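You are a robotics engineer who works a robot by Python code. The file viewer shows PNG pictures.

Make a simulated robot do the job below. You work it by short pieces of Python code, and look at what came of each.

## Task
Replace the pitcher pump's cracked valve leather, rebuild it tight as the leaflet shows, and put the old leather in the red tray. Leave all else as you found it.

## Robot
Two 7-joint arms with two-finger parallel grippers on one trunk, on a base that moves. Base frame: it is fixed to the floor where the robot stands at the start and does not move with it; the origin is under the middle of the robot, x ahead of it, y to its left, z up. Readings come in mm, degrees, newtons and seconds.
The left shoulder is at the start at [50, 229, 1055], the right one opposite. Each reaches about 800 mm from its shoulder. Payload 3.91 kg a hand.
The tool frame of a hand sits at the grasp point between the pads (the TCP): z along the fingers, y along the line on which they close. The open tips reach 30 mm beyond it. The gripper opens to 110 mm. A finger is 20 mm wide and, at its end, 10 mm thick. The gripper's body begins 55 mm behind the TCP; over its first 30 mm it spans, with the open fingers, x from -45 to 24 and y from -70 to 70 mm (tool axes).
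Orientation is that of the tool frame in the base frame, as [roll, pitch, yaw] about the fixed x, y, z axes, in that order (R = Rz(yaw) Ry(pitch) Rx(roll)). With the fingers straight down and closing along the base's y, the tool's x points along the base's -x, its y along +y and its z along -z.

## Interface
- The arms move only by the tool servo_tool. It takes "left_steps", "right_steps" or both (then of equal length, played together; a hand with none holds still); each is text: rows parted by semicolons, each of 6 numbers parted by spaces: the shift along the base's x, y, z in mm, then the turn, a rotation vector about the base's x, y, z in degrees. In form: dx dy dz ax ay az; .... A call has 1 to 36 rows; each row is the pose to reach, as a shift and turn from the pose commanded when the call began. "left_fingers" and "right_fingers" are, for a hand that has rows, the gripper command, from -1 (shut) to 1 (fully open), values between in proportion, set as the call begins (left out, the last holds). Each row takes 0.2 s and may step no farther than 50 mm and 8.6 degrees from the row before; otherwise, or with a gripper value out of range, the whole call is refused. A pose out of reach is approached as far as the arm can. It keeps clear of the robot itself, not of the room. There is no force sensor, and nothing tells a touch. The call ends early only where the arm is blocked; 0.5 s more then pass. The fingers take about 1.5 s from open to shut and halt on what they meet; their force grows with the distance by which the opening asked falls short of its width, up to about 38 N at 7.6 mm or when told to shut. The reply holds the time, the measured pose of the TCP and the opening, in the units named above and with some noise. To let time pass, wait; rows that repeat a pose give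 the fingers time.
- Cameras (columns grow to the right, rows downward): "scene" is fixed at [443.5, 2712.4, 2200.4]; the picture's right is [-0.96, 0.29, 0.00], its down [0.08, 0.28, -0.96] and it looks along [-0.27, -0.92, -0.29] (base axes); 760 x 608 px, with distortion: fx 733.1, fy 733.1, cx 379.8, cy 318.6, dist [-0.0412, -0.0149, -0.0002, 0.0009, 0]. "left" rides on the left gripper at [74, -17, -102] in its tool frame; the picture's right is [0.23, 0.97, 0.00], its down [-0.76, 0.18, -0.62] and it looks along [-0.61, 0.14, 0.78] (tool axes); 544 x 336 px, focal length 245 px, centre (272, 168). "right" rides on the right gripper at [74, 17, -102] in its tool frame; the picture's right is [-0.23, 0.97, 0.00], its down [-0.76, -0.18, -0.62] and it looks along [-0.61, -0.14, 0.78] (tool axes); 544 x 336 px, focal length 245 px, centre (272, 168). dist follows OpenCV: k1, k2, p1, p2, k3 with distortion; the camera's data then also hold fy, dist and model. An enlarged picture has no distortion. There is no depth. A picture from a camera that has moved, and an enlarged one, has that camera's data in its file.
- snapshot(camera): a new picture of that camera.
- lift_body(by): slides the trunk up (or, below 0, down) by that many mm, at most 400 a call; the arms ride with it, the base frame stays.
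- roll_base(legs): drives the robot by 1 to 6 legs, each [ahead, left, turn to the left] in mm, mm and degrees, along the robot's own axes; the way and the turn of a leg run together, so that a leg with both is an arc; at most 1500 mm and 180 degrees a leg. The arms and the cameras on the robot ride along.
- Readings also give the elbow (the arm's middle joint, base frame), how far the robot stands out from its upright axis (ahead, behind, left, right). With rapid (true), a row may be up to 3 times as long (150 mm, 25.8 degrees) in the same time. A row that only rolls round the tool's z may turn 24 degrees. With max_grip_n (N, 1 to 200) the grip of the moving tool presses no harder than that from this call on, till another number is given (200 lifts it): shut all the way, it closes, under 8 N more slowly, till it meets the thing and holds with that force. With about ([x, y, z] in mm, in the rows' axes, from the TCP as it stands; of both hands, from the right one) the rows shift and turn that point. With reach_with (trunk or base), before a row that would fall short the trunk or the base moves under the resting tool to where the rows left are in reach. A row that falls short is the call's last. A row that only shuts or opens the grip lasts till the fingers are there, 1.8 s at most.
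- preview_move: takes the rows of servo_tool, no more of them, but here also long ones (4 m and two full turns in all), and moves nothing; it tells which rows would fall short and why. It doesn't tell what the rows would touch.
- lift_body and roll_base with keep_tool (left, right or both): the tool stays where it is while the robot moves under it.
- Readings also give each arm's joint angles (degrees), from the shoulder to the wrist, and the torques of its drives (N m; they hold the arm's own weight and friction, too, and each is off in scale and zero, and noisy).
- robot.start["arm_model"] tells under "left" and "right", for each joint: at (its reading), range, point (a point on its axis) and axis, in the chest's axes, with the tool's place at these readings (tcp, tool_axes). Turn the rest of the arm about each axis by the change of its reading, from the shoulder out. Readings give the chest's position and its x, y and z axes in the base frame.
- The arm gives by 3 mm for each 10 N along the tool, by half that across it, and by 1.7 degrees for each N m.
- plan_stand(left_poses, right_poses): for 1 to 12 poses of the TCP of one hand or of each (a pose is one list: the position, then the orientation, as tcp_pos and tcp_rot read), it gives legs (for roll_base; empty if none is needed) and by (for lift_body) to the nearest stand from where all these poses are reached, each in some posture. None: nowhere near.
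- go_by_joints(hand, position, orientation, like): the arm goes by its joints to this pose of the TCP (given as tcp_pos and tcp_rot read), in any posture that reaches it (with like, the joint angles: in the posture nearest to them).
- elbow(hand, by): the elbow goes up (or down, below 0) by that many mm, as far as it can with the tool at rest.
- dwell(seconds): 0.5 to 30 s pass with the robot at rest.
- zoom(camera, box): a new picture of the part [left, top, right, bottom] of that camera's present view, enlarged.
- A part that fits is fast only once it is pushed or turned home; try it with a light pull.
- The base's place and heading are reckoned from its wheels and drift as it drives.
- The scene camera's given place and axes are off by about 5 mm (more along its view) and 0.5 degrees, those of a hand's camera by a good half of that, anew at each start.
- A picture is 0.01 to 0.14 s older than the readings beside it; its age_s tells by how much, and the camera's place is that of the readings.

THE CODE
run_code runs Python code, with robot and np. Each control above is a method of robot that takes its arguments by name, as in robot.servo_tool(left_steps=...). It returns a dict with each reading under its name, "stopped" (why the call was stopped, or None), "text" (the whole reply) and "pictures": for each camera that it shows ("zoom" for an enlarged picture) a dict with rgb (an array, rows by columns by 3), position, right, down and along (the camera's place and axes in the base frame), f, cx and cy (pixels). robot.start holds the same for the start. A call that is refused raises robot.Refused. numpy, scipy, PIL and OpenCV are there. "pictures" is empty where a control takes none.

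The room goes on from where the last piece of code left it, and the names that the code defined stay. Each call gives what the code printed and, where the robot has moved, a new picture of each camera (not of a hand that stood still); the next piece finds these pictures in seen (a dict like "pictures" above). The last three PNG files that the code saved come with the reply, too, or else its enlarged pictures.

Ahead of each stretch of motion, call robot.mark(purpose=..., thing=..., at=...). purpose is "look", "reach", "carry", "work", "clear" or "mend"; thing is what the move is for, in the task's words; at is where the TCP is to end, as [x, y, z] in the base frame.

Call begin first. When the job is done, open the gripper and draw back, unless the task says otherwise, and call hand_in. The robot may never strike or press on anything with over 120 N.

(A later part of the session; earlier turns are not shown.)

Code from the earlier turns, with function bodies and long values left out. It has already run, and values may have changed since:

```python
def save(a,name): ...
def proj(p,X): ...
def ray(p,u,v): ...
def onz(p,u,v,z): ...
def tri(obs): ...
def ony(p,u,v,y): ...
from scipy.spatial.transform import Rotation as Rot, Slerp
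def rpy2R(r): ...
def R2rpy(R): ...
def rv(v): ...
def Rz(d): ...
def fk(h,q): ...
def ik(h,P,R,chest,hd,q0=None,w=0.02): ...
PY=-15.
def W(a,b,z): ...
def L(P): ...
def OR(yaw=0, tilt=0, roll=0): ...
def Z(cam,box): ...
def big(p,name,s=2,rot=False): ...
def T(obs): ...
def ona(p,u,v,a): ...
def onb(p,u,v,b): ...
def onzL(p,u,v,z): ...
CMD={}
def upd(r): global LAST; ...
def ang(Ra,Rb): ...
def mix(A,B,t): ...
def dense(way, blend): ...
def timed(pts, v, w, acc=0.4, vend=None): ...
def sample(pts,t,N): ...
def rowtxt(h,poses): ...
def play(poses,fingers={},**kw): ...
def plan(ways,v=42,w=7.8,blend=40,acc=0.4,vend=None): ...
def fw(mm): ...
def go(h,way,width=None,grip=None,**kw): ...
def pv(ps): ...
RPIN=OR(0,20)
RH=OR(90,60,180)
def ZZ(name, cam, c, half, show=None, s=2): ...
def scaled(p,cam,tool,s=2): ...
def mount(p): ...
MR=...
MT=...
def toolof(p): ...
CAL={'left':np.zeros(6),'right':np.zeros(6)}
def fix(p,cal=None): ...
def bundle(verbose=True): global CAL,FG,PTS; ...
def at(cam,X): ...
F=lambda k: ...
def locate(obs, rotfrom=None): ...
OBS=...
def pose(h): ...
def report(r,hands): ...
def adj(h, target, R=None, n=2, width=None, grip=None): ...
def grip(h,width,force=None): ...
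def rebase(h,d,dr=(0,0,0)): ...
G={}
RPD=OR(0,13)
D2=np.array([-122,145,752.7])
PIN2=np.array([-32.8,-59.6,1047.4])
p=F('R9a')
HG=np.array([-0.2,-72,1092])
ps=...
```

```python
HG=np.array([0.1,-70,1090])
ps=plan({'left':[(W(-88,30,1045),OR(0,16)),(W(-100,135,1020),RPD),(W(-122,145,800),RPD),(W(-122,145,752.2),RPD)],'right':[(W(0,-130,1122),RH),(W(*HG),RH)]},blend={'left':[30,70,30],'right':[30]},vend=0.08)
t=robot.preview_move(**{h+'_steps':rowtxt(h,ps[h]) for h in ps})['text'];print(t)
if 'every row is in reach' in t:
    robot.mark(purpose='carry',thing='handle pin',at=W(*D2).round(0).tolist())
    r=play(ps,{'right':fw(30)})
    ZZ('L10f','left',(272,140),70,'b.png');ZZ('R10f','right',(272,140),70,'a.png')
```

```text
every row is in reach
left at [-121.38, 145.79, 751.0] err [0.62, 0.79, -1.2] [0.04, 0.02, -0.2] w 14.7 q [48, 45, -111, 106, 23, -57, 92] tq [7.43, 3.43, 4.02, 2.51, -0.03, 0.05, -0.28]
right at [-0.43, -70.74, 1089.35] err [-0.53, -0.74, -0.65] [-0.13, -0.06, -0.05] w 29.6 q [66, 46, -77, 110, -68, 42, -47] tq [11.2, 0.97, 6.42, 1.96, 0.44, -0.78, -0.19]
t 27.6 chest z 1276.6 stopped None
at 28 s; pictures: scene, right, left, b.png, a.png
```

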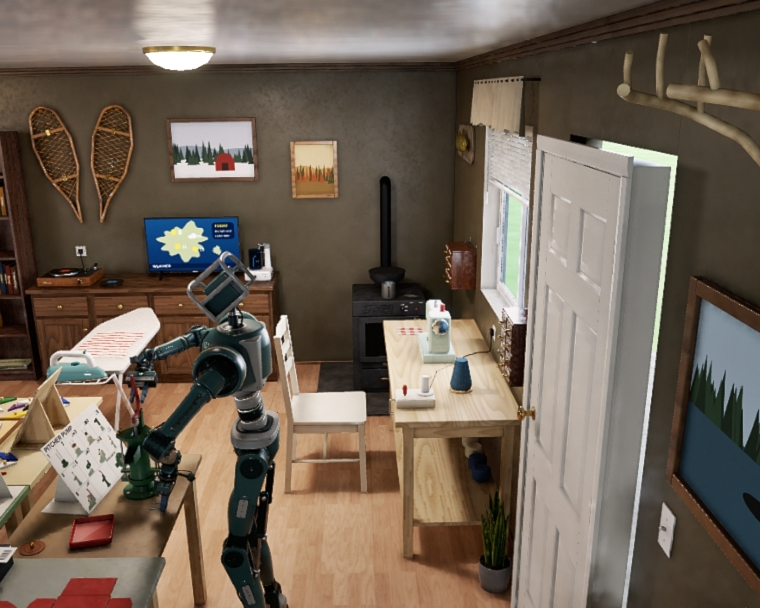

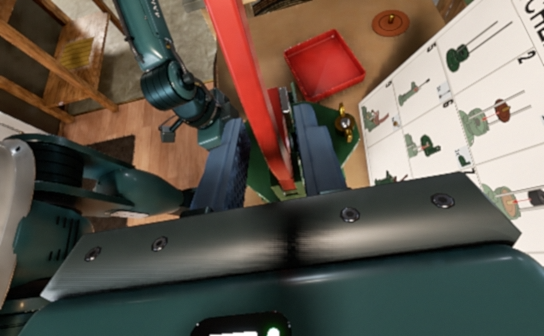

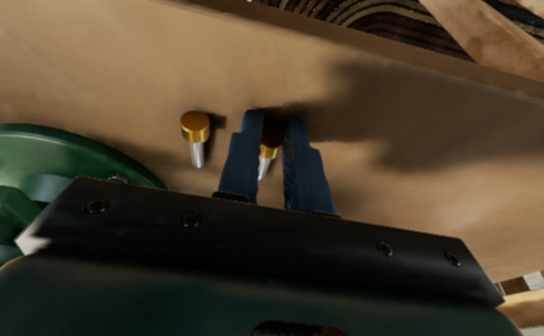

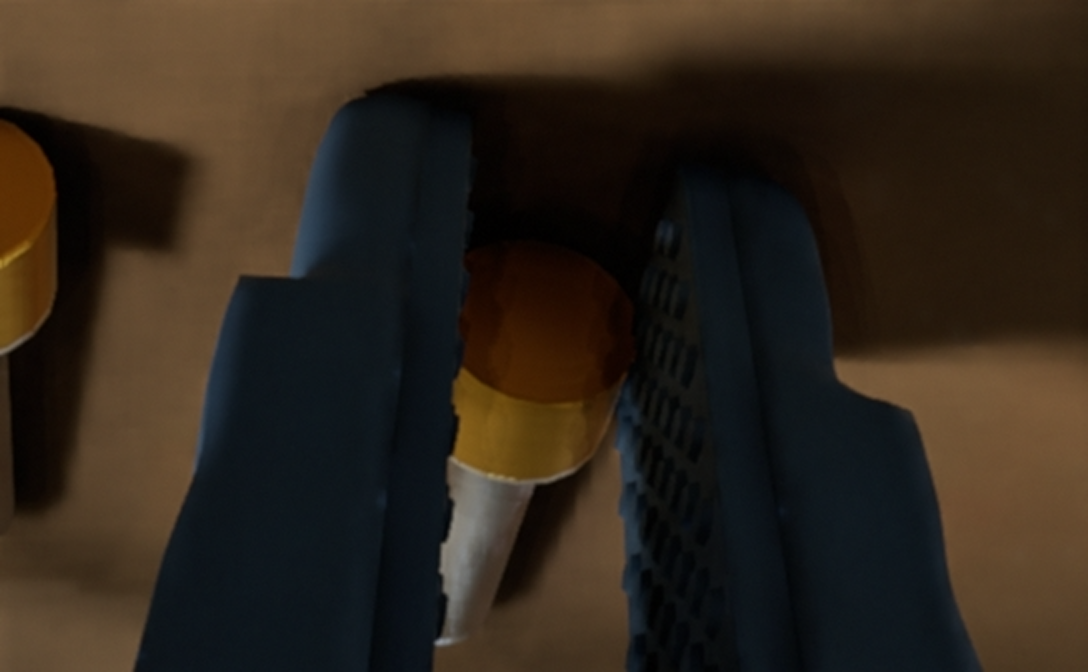

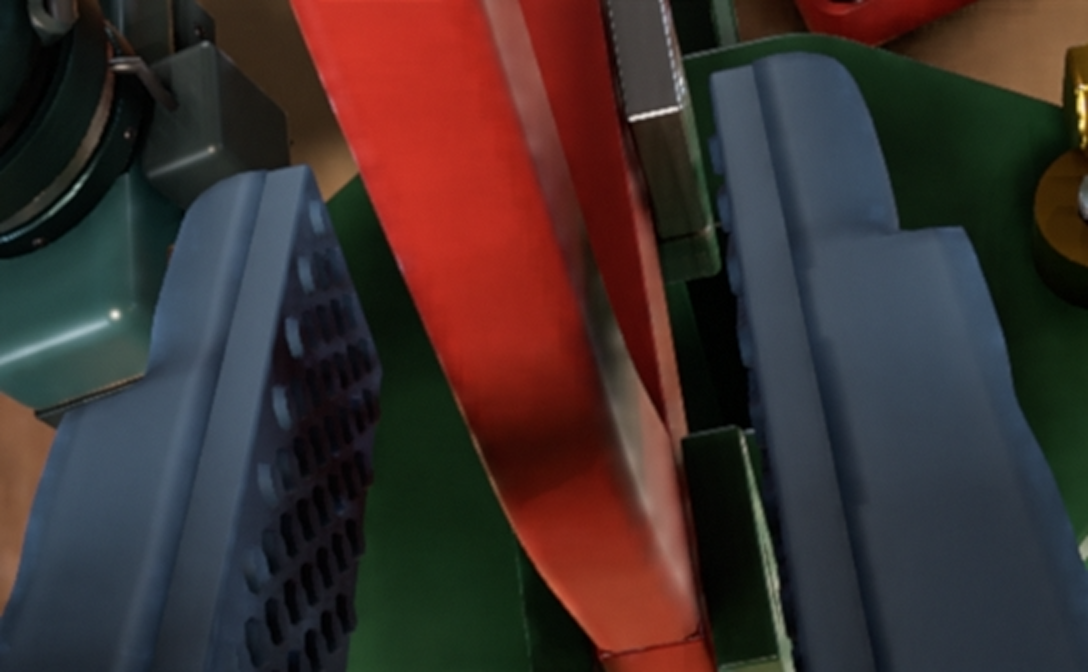

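```python
G['pin2_down']=pose('left')
robot.mark(purpose='reach',thing='pump handle',at=W(*HG).round(0).tolist())
r=play({'left':[CMD['left']],'right':[CMD['right']]},{'left':fw(30),'right':-1})
G['handle']=pose('right');G['handle_cmd']=CMD['right']
ZZ('R11f','right',(272,140),70,'a.png');ZZ('L11f','left',(235,140),70,'b.png');ZZ('S11','scene',(138,408),28,'c.png',s=1)
chest=np.array(r['chest position'])
for yaw,tilt in ((55,88),(62,85),(70,80)):
    q,e,el=ik('right',W(15,-235,1040),OR(yaw,tilt,180),chest,PY,r['right_joint angles']);print(q,e,L(el))
    ps=plan({'right':[(W(0,-70,1128),RH),(W(5,-170,1128),RH),(W(15,-235,1040),OR(yaw,tilt,180))]},blend=[8,50]);pv(ps)
# the nuts
p=F('L3g');zc=966.5
print('wing tops',[onzL(p,u,v,990) for u,v in [(125,245),(120,315),(270,285),(262,350),(832,432),(812,495),(965,465),(938,528)]])
print('hub',[onzL(p,u,v,978) for u,v in [(556,82),(545,494),(757,285),(354,300)]])
p=F('L1b');print('far wing tops',[onzL(p,u,v,990) for u,v in [(300,103),(305,133),(690,200),(693,233)]])
p=F('R2a');print('R wing tops',[onzL(p,u,v,990) for u,v in [(153,328),(170,512),(883,146),(932,333)]])
```

```text
left at [-121.37, 145.69, 750.98] err [0.63, 0.69, -1.22] [0.04, 0.03, -0.2] w 29.6 q [48, 45, -111, 106, 23, -57, 92] tq [7.2, 4.58, 3.65, 2.87, -0.09, -0.01, -0.24]
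right at [-0.28, -70.81, 1089.25] err [-0.38, -0.81, -0.75] [-0.13, -0.07, -0.05] w 9.6 q [66, 46, -77, 110, -68, 42, -47] tq [11.17, 0.85, 6.63, 2.14, 0.5, -0.77, -0.15]
t 28.3 chest z 1276.5 stopped None
[ -5.7  46.3 -12.6 111.1 -52.   31.4 -85.6] 0.02384505490960289 [-374.2 -498.6 1058.2]
11 rows; every row is in reach
[  1.6  53.4 -20.5 108.1 -44.3  35.3 -88.6] 0.025046263557164203 [-347.7 -522.4 1086.7]
10 rows; every row is in reach
[ 17.9  62.6 -39.  104.7 -34.1  38.5 -93.4] 0.026564732005128853 [-309.9 -547.  1134.7]
9 rows; every row is in reach
wing tops [array([-65.4, -20. , 990. ]), array([-62.4, -19.7, 990. ]), array([-65.3, -13.6, 990. ]), array([-62.5, -13.4, 990. ]), array([-65.5,  11.8, 990. ]), array([-62.6,  12. , 990. ]), array([-65.6,  17.9, 990. ]), array([-62.6,  18. , 990. ])]
hub [array([-70.7,  -2.9, 978. ]), array([-52.5,   2. , 978. ]), array([-64.7,   8.6, 978. ]), array([-59.2,  -9.3, 978. ])]
far wing tops [array([ 59.2, -18.3, 990. ]), array([ 62. , -18.4, 990. ]), array([ 59.1,  20.4, 990. ]), array([ 62.3,  20.2, 990. ])]
R wing tops [array([-61.4,  16.2, 990. ]), array([-61.4, -21.7, 990. ]), array([ 60.8,  16.1, 990. ]), array([ 60.8, -21.9, 990. ])]
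at 28 s; pictures: scene, right, left, a.png, b.png, c.png
```

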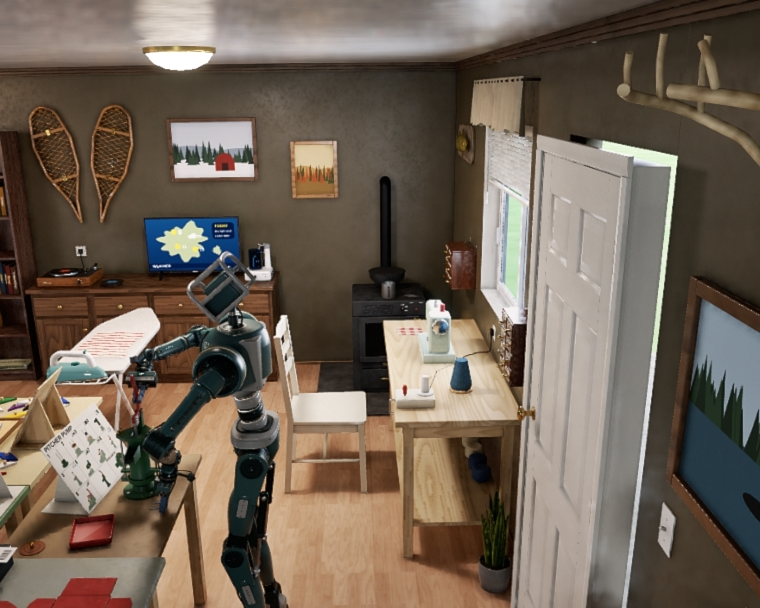

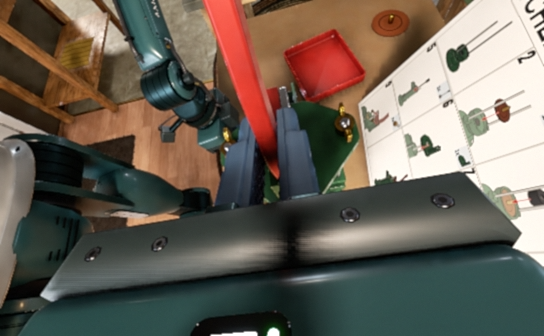

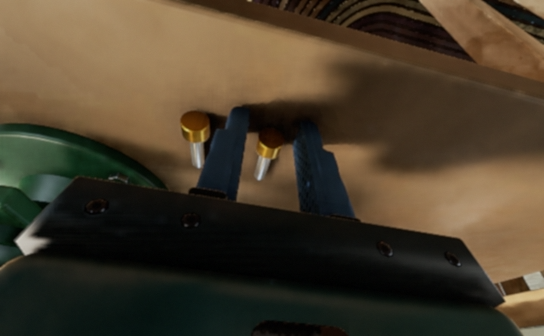

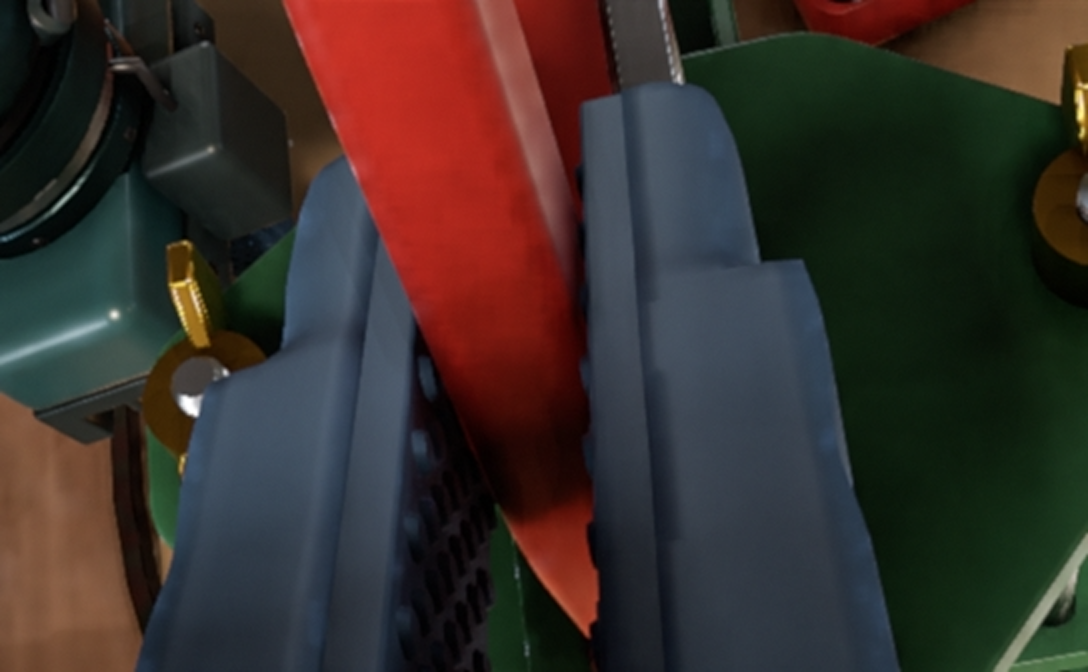

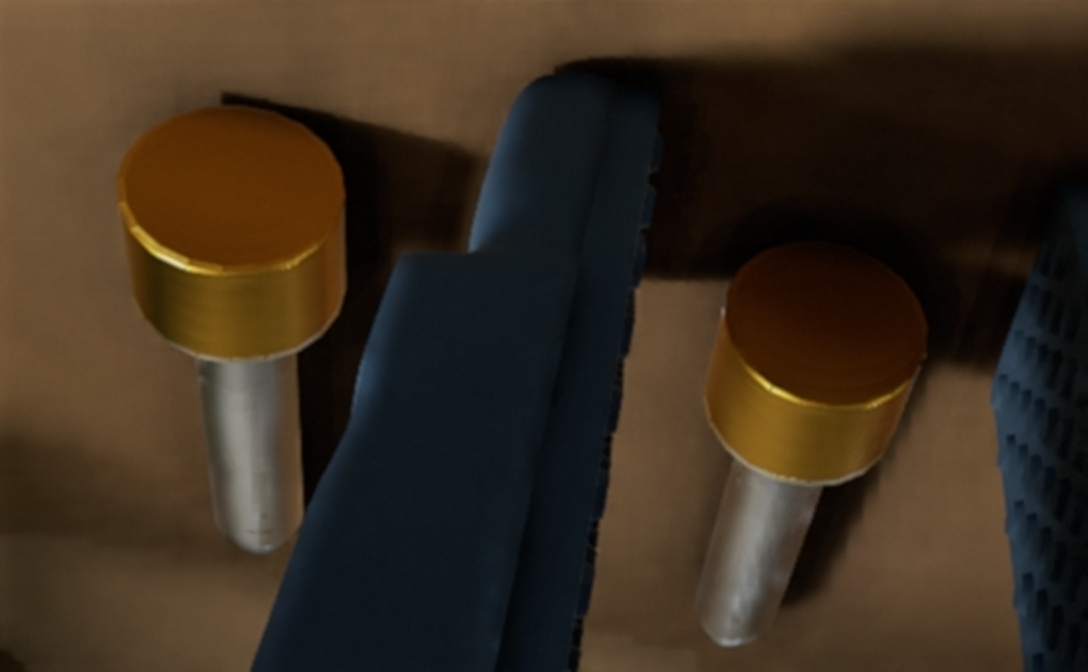

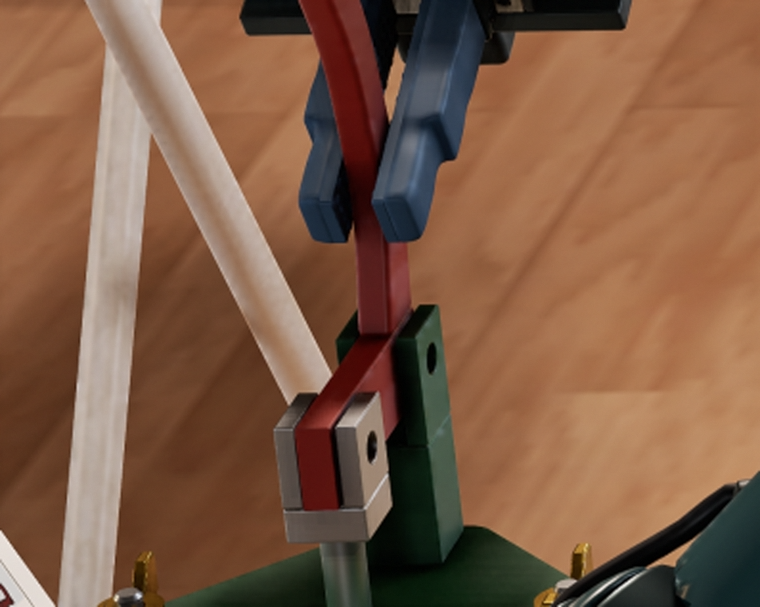

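```python
def camat(h,P,R):
    c=CAL[h];Rc=R@rv(c[3:])@MR[h]
    return dict(position=P+R@(MT[h]+c[:3]),right=Rc[:,0],down=Rc[:,1],along=Rc[:,2],f=244.7,cx=272,cy=168)
for yaw,tilt,a in ((62,85,15),(52,88,15),(45,88,25),(45,90,40)):
    c=camat('right',W(a,-240,1040),OR(yaw,tilt,180))
    print(yaw,tilt,L(c['position']),np.round(proj(c,[W(*x) for x in [(-62,0,983),(62,0,983),(0,0,1060),(0,0,790),(62,0,800),(-62,0,800),(0,-60,1038)]])).tolist())
NUT={'N':np.array([-61.7,-0.2]),'F':np.array([61.4,-0.6])}
def turnrows(P,y0,y1,dz=0,step=22,R0=None):
    n=int(np.ceil(abs(y1-y0)/step));return [(P+np.array([0,0,dz*(k+1)/n]),OR(y0+(y1-y0)*(k+1)/n,0)) for k in range(n)]
for nm in 'NF':
    P=W(*NUT[nm],998.5)
    base=plan({'left':[(W(-121,145,800),RPD),(W(-100,100,1070),OR(-60,3)),(W(*NUT[nm],1090),OR(-90,0)),(P,OR(-90,0))]},blend=[30,60,30])['left']
    for y1 in (85,-265):
        rows=[base[3],base[len(base)//2],base[-4],base[-1]]+turnrows(P,-90,y1,step=12)
        print(nm,y1,robot.preview_move(left_steps=rowtxt('left',rows))['text'])
```

```text
62 85 [ -15.1 -334.6 1121.5] [[145.0, 126.0], [229.0, 86.0], [157.0, 47.0], [236.0, 194.0], [262.0, 174.0], [204.0, 208.0], [177.0, 79.0]]
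52 88 [ -33.6 -331.2 1116.3] [[117.0, 152.0], [203.0, 106.0], [128.0, 70.0], [218.0, 216.0], [243.0, 193.0], [185.0, 235.0], [153.0, 99.0]]
45 88 [ -34.3 -324.6 1116.3] [[86.0, 174.0], [178.0, 119.0], [93.0, 86.0], [201.0, 232.0], [225.0, 205.0], [167.0, 255.0], [123.0, 115.0]]
45 90 [ -21.2 -326.4 1112.7] [[74.0, 185.0], [170.0, 130.0], [82.0, 96.0], [194.0, 244.0], [220.0, 216.0], [158.0, 268.0], [110.0, 126.0]]
N 85 every row is in reach
N -265 left hand would fall short: row 12, 13, 14, 15, 16, 17, 18, 19 (row 12: joint 6, 7 at its end (1 is at the shoulder); short by 1.0 mm and 84.0 degrees; another posture of the arm reaches the last pose; with reach_with the robot looks for a place from which the rows are in reach)
F 85 every row is in reach
F -265 left hand would fall short: row 12, 13, 14, 15, 16 (row 12: joint 6, 7 at its end (1 is at the shoulder); short by 1.0 mm and 55.0 degrees; another posture of the arm reaches the last pose; with reach_with the robot looks for a place from which the rows are in reach)
at 28 s; pictures: scene
```

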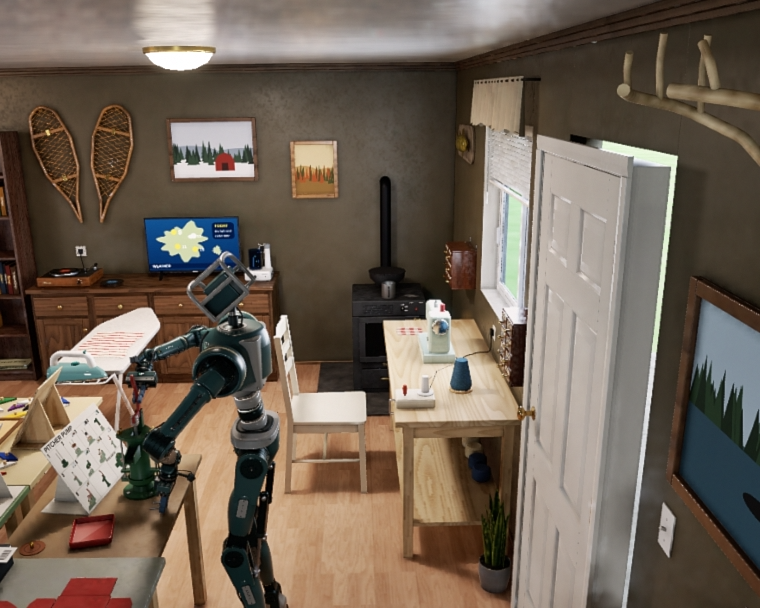

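```python
def rowtxt(h,poses):
    P0,R0=CMD[h];prev=np.zeros(3);out=[]
    for P,R in poses:
        v=np.degrees(Rot.from_matrix(R@R0.T).as_rotvec());n=np.linalg.norm(v)
        if n>1e-6:
            c=[v+k*360*v/n for k in (-1,0,1)];v=min(c,key=lambda x:np.linalg.norm(x-prev))
        prev=v;out.append(' '.join('%.3f'%x for x in np.r_[P-P0,v]))
    return '; '.join(out)
for nm in 'NF':
    P=W(*NUT[nm],998.5)
    base=plan({'left':[(W(-121,145,800),RPD),(W(-100,100,1070),OR(-60,3)),(W(*NUT[nm],1090),OR(-90,0)),(P,OR(-90,0))]},blend=[30,60,30])['left']
    for y1 in (110,-280):
        rows=[base[3],base[len(base)//2],base[-4],base[-1]]+turnrows(P,-90,y1,step=10)
        print(nm,y1,robot.preview_move(left_steps=rowtxt('left',rows))['text'])
for yaw,tilt,a,b,z in ((50,72,15,-250,1000),(45,72,15,-250,990),(45,75,25,-260,980),(42,68,25,-260,980),(40,70,35,-260,980)):
    c=camat('right',W(a,b,z),OR(yaw,tilt,180))
    print(yaw,tilt,L(c['position']),np.round(proj(c,[W(*x) for x in [(-62,0,983),(62,0,983),(0,0,1060),(0,0,790),(62,0,800),(-62,0,800),(0,-60,1038)]])).tolist())
    print(ik('right',W(a,b,z),OR(yaw,tilt,180),chest,PY,r['right_joint angles']))
```

```text
N 110 left hand would fall short: row 24 (row 24: joint 6, 7 at its end (1 is at the shoulder); short by 2.0 mm and 11.0 degrees; another posture of the arm reaches the last pose; with reach_with the robot looks for a place from which the rows are in reach)
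N -280 left hand would fall short: row 22, 23 (row 22: joint 7 at its end (1 is at the shoulder); short by 2.0 mm and 6.0 degrees; another posture of the arm reaches the last pose; with reach_with the robot looks for a place from which the rows are in reach)
F 110 every row is in reach
F -280 left hand would fall short: row 20, 21, 22, 23 (row 20: joint 7 at its end (1 is at the shoulder); short by 0.0 mm and 10.0 degrees; another posture of the arm reaches the last pose; with reach_with the robot looks for a place from which the rows are in reach)
50 72 [ -20.7 -320.3 1101.4] [[58.0, 95.0], [156.0, 30.0], [39.0, -21.0], [195.0, 159.0], [219.0, 132.0], [163.0, 180.0], [82.0, 21.0]]
(array([  8.9,  66.3, -39.2, 114.3, -54.8,  11.3, -72.7]), np.float64(0.04597588046493915), array([ 161.4, -420.2, 1144.2]))
45 72 [ -26.7 -316.9 1091.4] [[30.0, 103.0], [133.0, 31.0], [1.0, -22.0], [183.0, 165.0], [206.0, 136.0], [150.0, 189.0], [51.0, 19.0]]
(array([  9.9,  66.6, -43.8, 115.6, -66.5,   3.1, -60.7]), np.float64(0.06679837480107499), array([ 162.4, -420.8, 1145.3]))
45 75 [ -20.4 -330.6 1077.2] [[14.0, 103.0], [122.0, 35.0], [-13.0, -21.0], [173.0, 171.0], [198.0, 142.0], [139.0, 195.0], [32.0, 18.0]]
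(array([ -1.5,  57.4, -27.5, 110.4, -59.5,  12.7, -74.8]), np.float64(0.038459797695481766), array([ 144.8, -392.4, 1101.3]))
42 68 [ -14.7 -319.8 1086.5] [[-17.0, 104.0], [93.0, 19.0], [-74.0, -38.0], [163.0, 159.0], [186.0, 128.0], [131.0, 187.0], [-10.0, 9.0]]
(array([ 45.8,  72. , -85.4, 114.7, -65.9,  -8.7, -51.1]), np.float64(0.016177737234930278), array([ 203.9, -442. , 1197.7]))
40 70 [  -9.6 -320.7 1084. ] [[-31.0, 123.0], [83.0, 37.0], [-87.0, -16.0], [157.0, 174.0], [179.0, 142.0], [123.0, 202.0], [-25.0, 29.0]]
(array([ 43.4,  70.5, -82.9, 113.3, -67.3, -10.9, -49.8]), np.float64(0.013324891947213282), array([ 207.1, -439.6, 1189.3]))
at 28 s; pictures: scene
```

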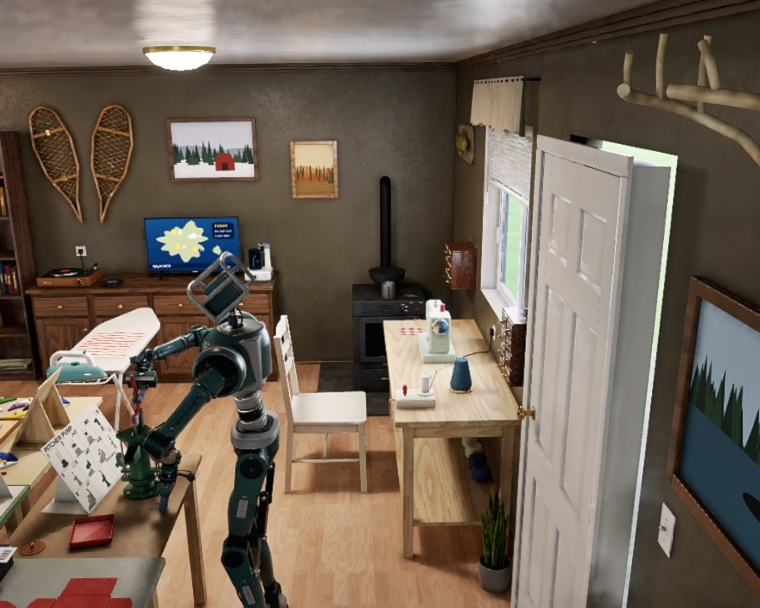

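```python
robot.mark(purpose='carry',thing='pump handle',at=W(0,-70,1130).round(0).tolist())
r=play(plan({'right':[(CMD['right'][0]+[0,0,40],RH)],'left':[(W(-122,145,810),RPD)]},v=20,acc=0.25))
ZZ('S12','scene',(138,404),28,'c.png',s=1)
```

```text
right at [-1.16, -69.77, 1129.86] err [-1.26, 0.23, -0.14] [-0.11, -0.07, -0.08] w 9.6 q [70, 47, -75, 111, -67, 44, -42] tq [12.59, 0.87, 8.15, 2.09, 0.75, -1.3, -0.18]
left at [-122.14, 144.53, 809.37] err [-0.14, -0.47, -0.63] [-0.14, -0.05, -0.16] w 29.6 q [53, 50, -110, 118, 27, -63, 91] tq [7.86, 4.45, 4.26, 3.21, -0.07, -0.1, -0.27]
t 29.9 chest z 1277.1 stopped None
at 30 s; pictures: scene, right, left, c.png
```

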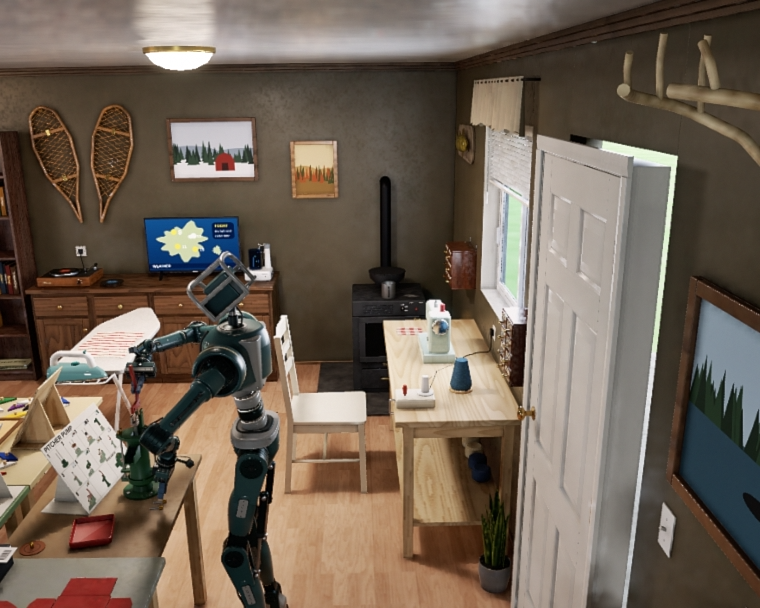

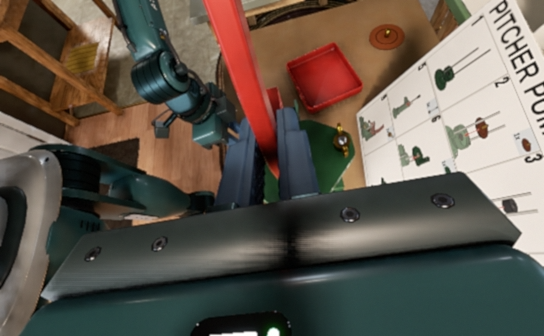

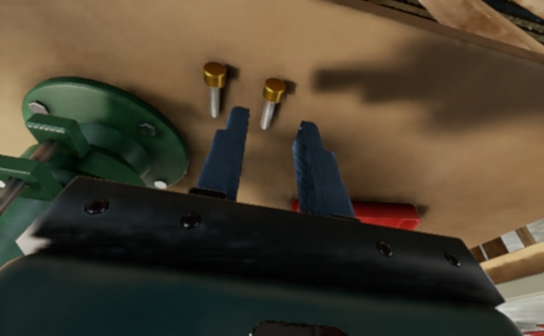

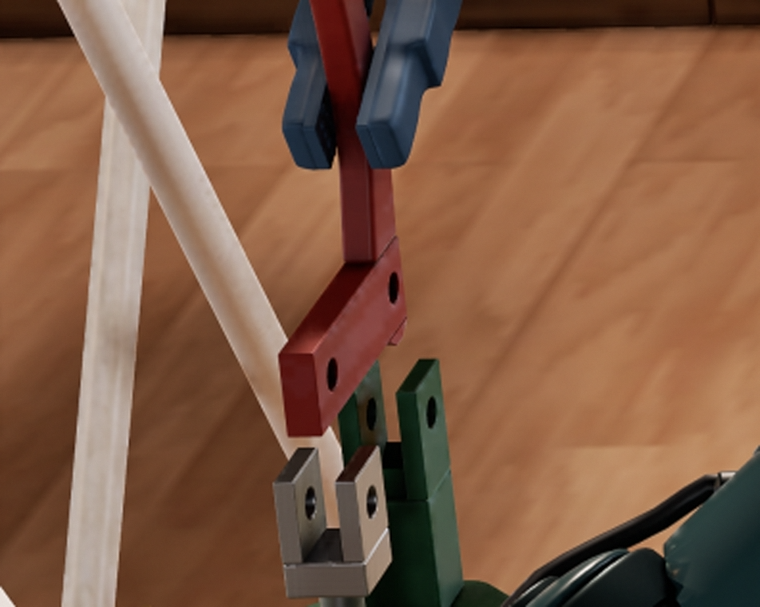

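```python
PARK=(W(15,-265,1025),OR(48,77,180))
G['handle_up']=pose('right')
ZN=998.5
ps=plan({'right':[(W(2,-175,1135),RH),PARK],
         'left':[(W(-100,135,1000),OR(-40,5)),(W(-70,30,1070),OR(-85,0)),(W(*NUT['N'],1045),OR(-90,0)),(W(*NUT['N'],ZN+0.8),OR(-90,0))]},blend={'right':[50],'left':[70,30,20]},vend=0.1)
t=robot.preview_move(**{h+'_steps':rowtxt(h,ps[h]) for h in ps})['text'];print(t)
for a,b in zip(ps['left'],ps['right']): print(L(a[0]),L(b[0]))
if 'every row is in reach' in t:
    robot.mark(purpose='reach',thing='wing nut',at=W(*NUT['N'],ZN).round(0).tolist())
    r=play(ps,{'left':fw(32)})
    def ZP(name,cam,X,half,show=None):
        if cam=='scene':
            c=scenepix(W(*X));return ZZ(name,cam,c,half,show,s=1)
        return ZZ(name,cam,proj(camat(cam,*pose(cam)),W(*X))[0],half,show)
    ZP('R13a','right',(-62,0,985),45,'a.png');ZP('L13f','left',(-62,0,980),50,'b.png')
```

```text
every row is in reach
[-120.7  144.4  821.7] [   0.2  -77.4 1130.4]
[-117.7  143.   847.5] [   0.5  -93.1 1131.1]
[-113.5  141.1  883.2] [   1.  -117.1 1132.2]
[-109.3  139.2  919.3] [   1.7 -146.6 1131.6]
[-105.1  136.   953.4] [   3.2 -174.7 1122.7]
[-100.5  128.   980.5] [   4.9 -193.6 1109.9]
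[ -95.8  116.3 1002. ] [   6.4 -205.5 1097.7]
[ -90.8  101.8 1019.3] [   7.8 -214.8 1086.3]
[ -85.8   85.1 1033.2] [   9.  -223.3 1075.9]
[ -80.9   68.2 1044.5] [  10.1 -231.1 1066.5]
[ -76.6   53.  1054.7] [  11.1 -238.  1058. ]
[ -72.4   38.5 1061.6] [  12.  -244.2 1050.4]
[ -68.    22.5 1061.8] [  12.8 -249.6 1043.8]
[ -63.5    6.2 1047.8] [  13.4 -254.2 1038.2]
[ -61.8    0.1 1030.5] [  14.  -258.1 1033.5]
[ -61.7   -0.2 1015.9] [  14.4 -261.1 1029.7]
[ -61.7   -0.2 1005.6] [  14.8 -263.4 1026.9]
[-61.7  -0.2 999.3] [  15. -265. 1025.]
right at [15.62, -266.23, 1023.76] err [0.62, -1.23, -1.24] [0.02, 0.28, -0.2] w 9.6 q [6, 70, -37, 116, -14, 10, -111] tq [7.86, 7.27, 6.76, 4.88, 0.25, 0.4, -0.12]
left at [-62.1, -1.16, 998.71] err [-0.4, -0.96, -0.59] [0.14, -0.02, -0.09] w 31.4 q [87, 24, -103, 113, 81, -78, 0] tq [11.45, 0.96, 6.35, -0.12, 0.04, -0.02, -0.27]
t 33.9 chest z 1275.5 stopped None
at 34 s; pictures: scene, right, left, a.png, b.png
```

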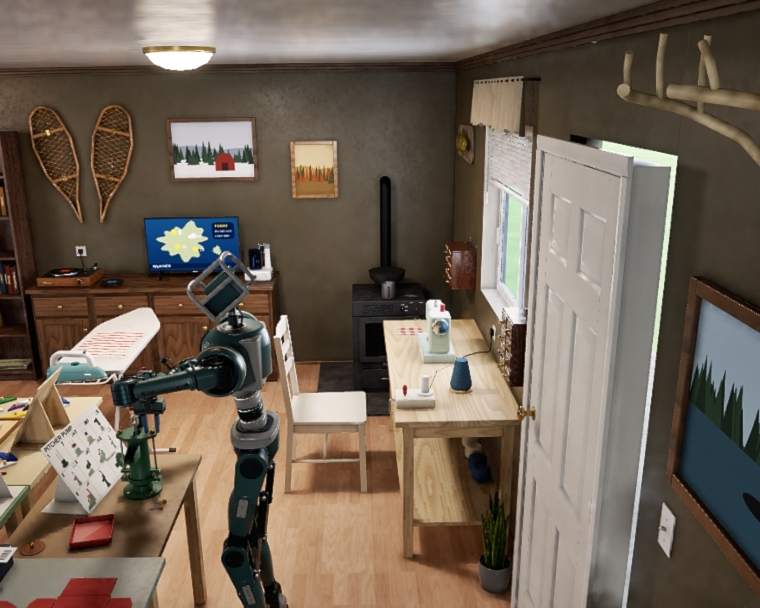

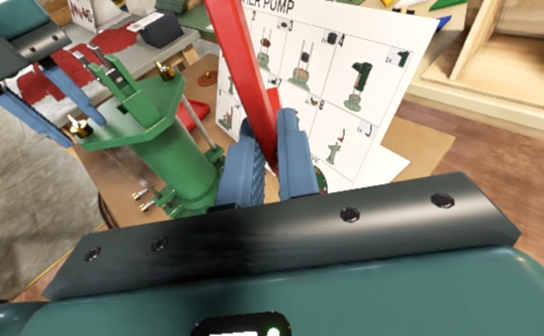

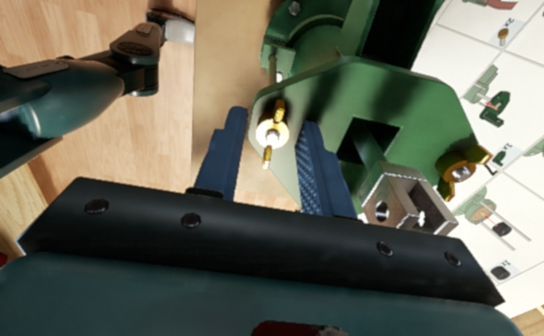

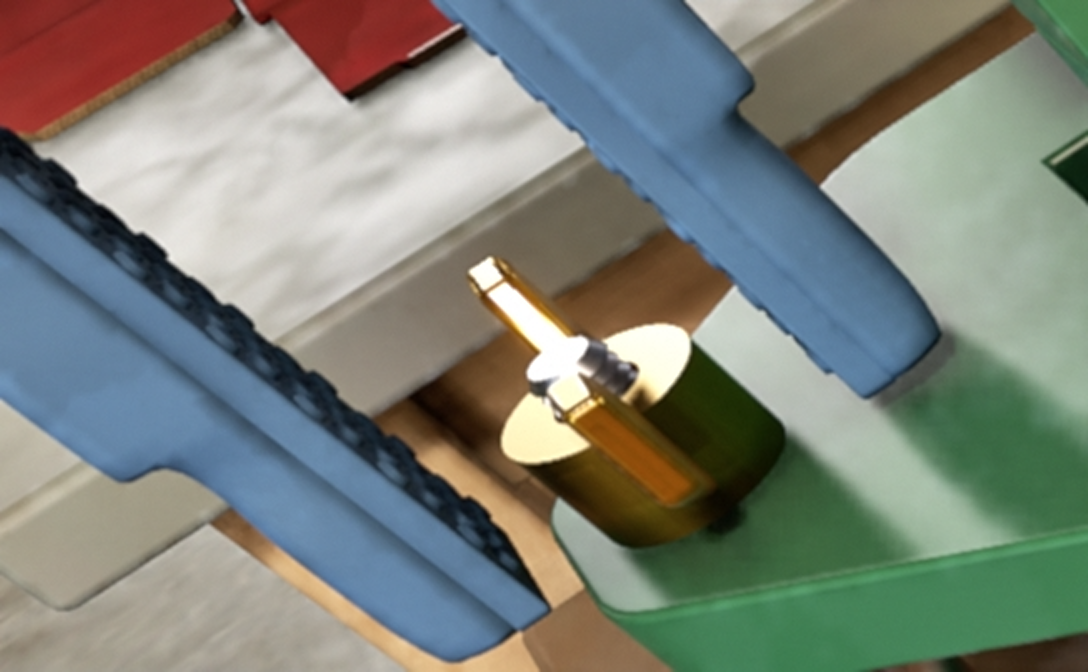

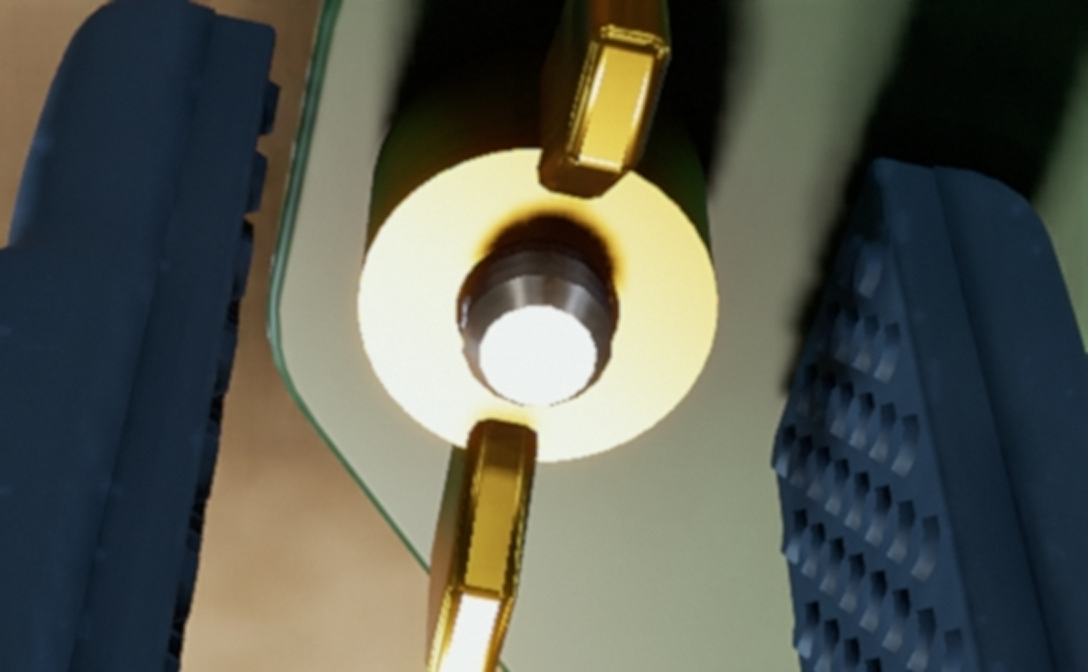

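```python
ZP('L13g','left',(61.5,0,980),45,'a.png');ZP('L13h','left',(0,0,1000),80,'b.png');ZP('R13b','right',(20,0,1000),62,'c.png')
ZP('R13c','right',(0,0,820),70)
print(proj(F('L13f'),PTS['rodN']),proj(F('R13a'),PTS['rodN']),proj(F('L13g'),PTS['rodF']),proj(F('R13b'),PTS['rodF']))
for n in PTS:
    if n[:4] in ('slot','clev','bear'): print(n,proj(F('L13h'),PTS[n]),proj(F('R13b'),PTS[n]))
```

```text
[[547.2 361.3]] [[568.5 353.4]] [[582.7 395.7]] [[860.6 282.2]]
bear_fo- [[ 409.  1222.6]] [[470.4 213.7]]
bear_ni- [[ 227.5 1207.7]] [[321.1 299.2]]
bear_no+ [[ 279.  1064.6]] [[218.  283.3]]
bear_no- [[ 170.3 1202.1]] [[274.4 327.1]]
clev_fi- [[730.3 862.7]] [[252.5 133.2]]
clev_fo- [[809.  849.7]] [[301.4 116.4]]
clev_ni+ [[795.3 596.9]] [[121.5 148.2]]
clev_ni- [[577.3 830.7]] [[166.  184.8]]
slot++ [[663.3  -2.7]] [[635.6 520.2]]
slot-+ [[340.1 -81.4]] [[454.2 642.2]]
slot-- [[201.5 209.9]] [[527.8 711.8]]
at 34 s; pictures: a.png, b.png, c.png
```

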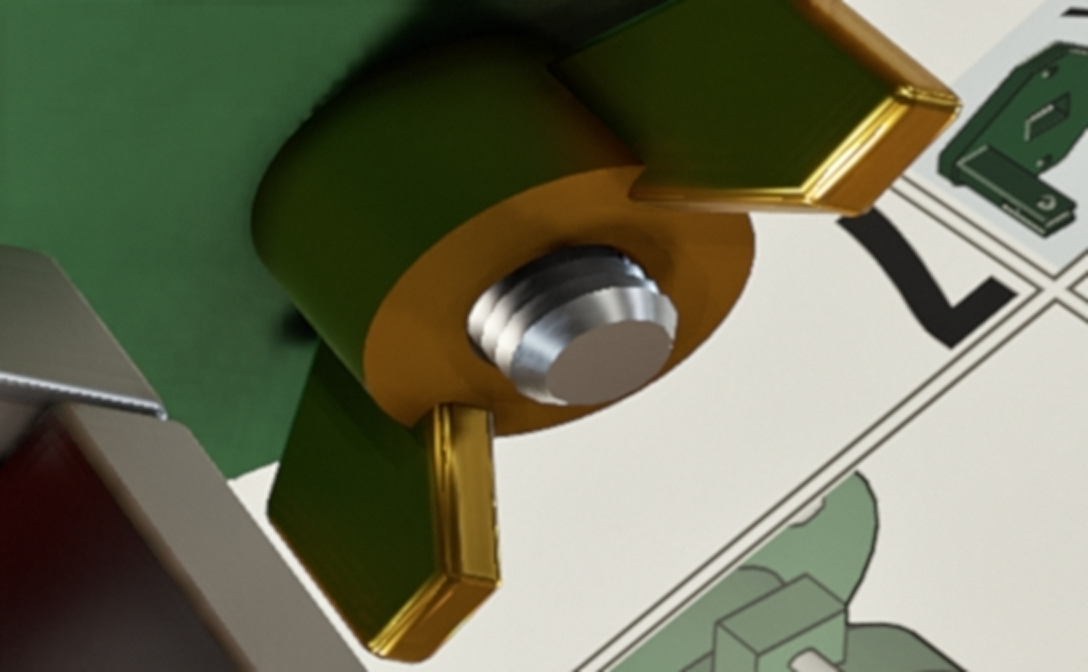

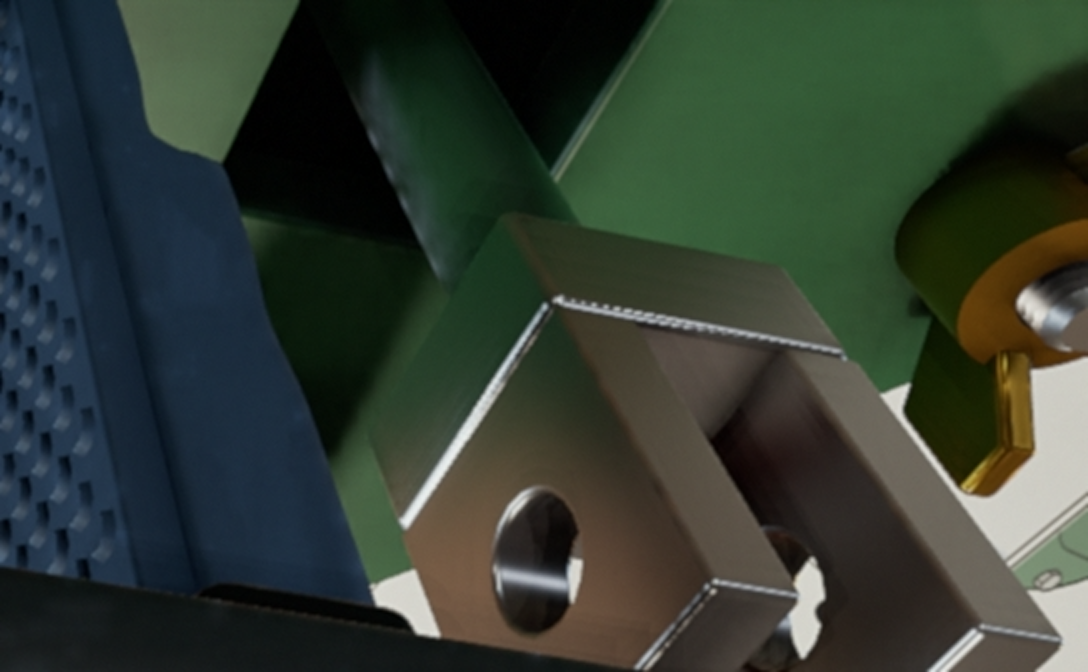

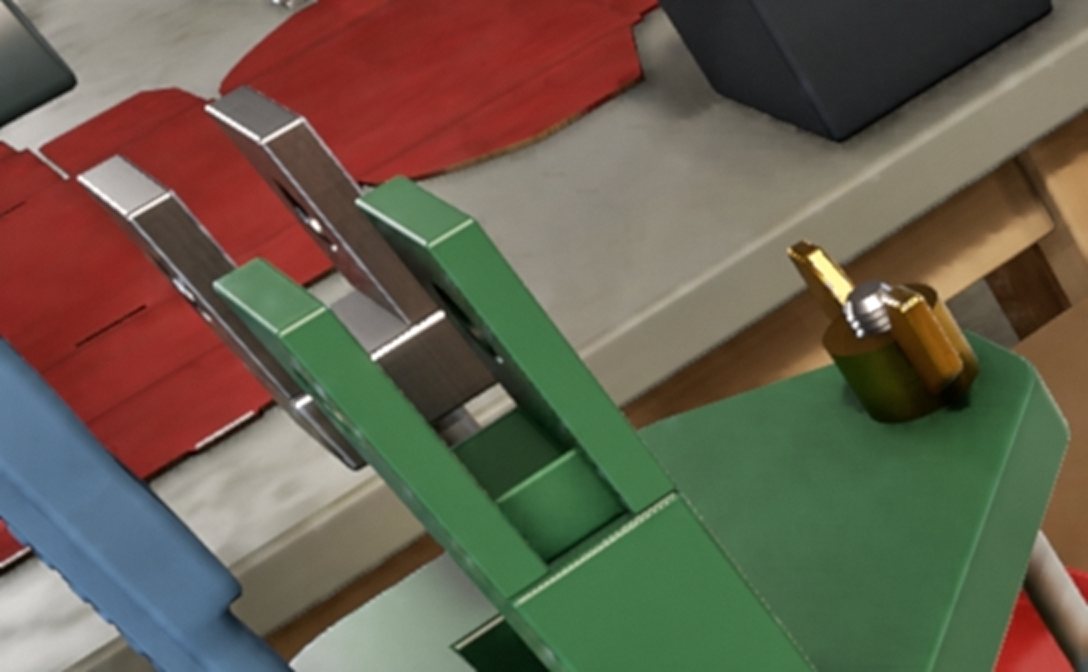

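```python
OBS+=[('L13f','rodN',538,356),('R13a','rodN',558,360),('L13g','rodF',610,362),('R13b','rodF',866,291),('R13b','bear_fo-',472,221),('R13b','bear_ni-',328,307),('R13b','bear_no+',214,286),('R13b','bear_no-',278,335),('R13b','clev_fi-',261,142),('R13b','clev_fo-',303,120),('R13b','clev_ni+',118,155),('R13b','clev_ni-',170,193),('R13b','slot-+',453,645),('L13h','clev_ni+',796,595)]
bundle()
```

```text
cal [-2.03, 0.3, 1.12, 0.25, -0.17, -0.06, -1.55, 0.25, -1.57, -0.13, -0.18, 0.61, 9.8, 1.02, 28.76]
sd [0.27, 0.26, 0.45, 0.06, 0.08, 0.1, 0.38, 0.22, 0.37, 0.05, 0.1, 0.07, 0.14, 0.12, 0.46] rms 0.7582519323287142
  off ('R2a', 'rodN') [-1.6  0.1]
  off ('R1a', 'pin1') [-0.4 -1.5]
  off ('R1a', 'clev_ni+') [ 0.3 -1.8]
  off ('L1a', 'stud') [-2.7  1.2]
  off ('L1a', 'ring') [-1.2  2.3]
  off ('L3g', 'rodN') [ 2.  -0.9]
  off ('ZL', -1, -1) [-0.6 -2.2]
  off ('R2f', -1, -1) [0.3 1.8]
  off ('ZR2', -1, -1) [ 1.6 -0.3]
bear_fo- [  11.4  -70.8 1038. ]
bear_ni- [  -5.7  -71.  1038.2]
bear_no+ [ -11.3  -47.7 1038.3]
bear_no- [ -11.1  -71.1 1038.4]
clev_fi- [   5.7  -11.3 1038.6]
clev_fo- [  11.4  -10.8 1038.2]
clev_ni+ [  -6.    12.4 1038.8]
clev_ni- [  -5.9  -11.2 1038.7]
pin1 [ -22.8    0.9 1026.5]
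pin1tip [  26.1    2.  1025.3]
pin2 [ -22.7  -59.  1026.2]
ring [275.5 383.  726.7]
rodF [ 62.    0.4 983.3]
rodN [-62.1   0.2 983.7]
slot++ [ 16.   16.6 966.9]
slot-+ [-16.1  16.9 966.9]
slot-- [-16.4 -15.7 967.5]
stud [274.5 381.4 748.2]
at 34 s; pictures: none, as the robot has not moved
```

```python
NUT={'N':np.array([-62.0,0.3]),'F':np.array([62.0,0.3])}
robot.mark(purpose='work',thing='wing nut',at=W(*NUT['N'],ZN).round(0).tolist())
PN=W(-61.9,0.7,998.8)
r=play({'left':[(PN,OR(-90,0))]*3},{'left':-1})
ZP('L14f','left',(-62,0,980),50)
def spin(h,P,y0,y1,dz=0,step=22,first=8,fingers=None,**kw):
    D=y1-y0;sg=np.sign(D);a=[];x=0;s=first
    while x<abs(D)-1e-6:
        x=min(abs(D),x+s);a.append(x);s=min(step,s+7)
    rows=[(P+np.array([0,0,dz*k/abs(D)]),OR(y0+sg*k,0)) for k in a]
    return play({h:rows},{} if fingers is None else {h:fw(fingers)},**kw)
r=spin('left',PN,-90,90)
ZP('R15a','right',(-62,0,985),45,'a.png');ZP('L15f','left',(-62,0,980),50,'b.png')
```

```text
left at [-62.47, -0.96, 998.69] err [-0.57, -1.66, -0.11] [0.08, -0.01, -0.12] w 17.7 q [87, 25, -103, 113, 81, -78, 0] tq [11.39, 2.31, 5.81, 0.34, 0.26, -0.48, -0.25]
t 34.6 chest z 1275.5 stopped None
left at [-62.09, 2.1, 997.85] err [-0.19, 1.4, -0.95] [0.26, 0.09, -0.11] w 16.6 q [59, 24, -74, 114, 64, -103, 172] tq [11.37, 1.21, 6.19, 1.91, -0.18, 0.25, -0.26]
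t 37.7 chest z 1275.3 stopped None
at 38 s; pictures: scene, left, a.png, b.png
```

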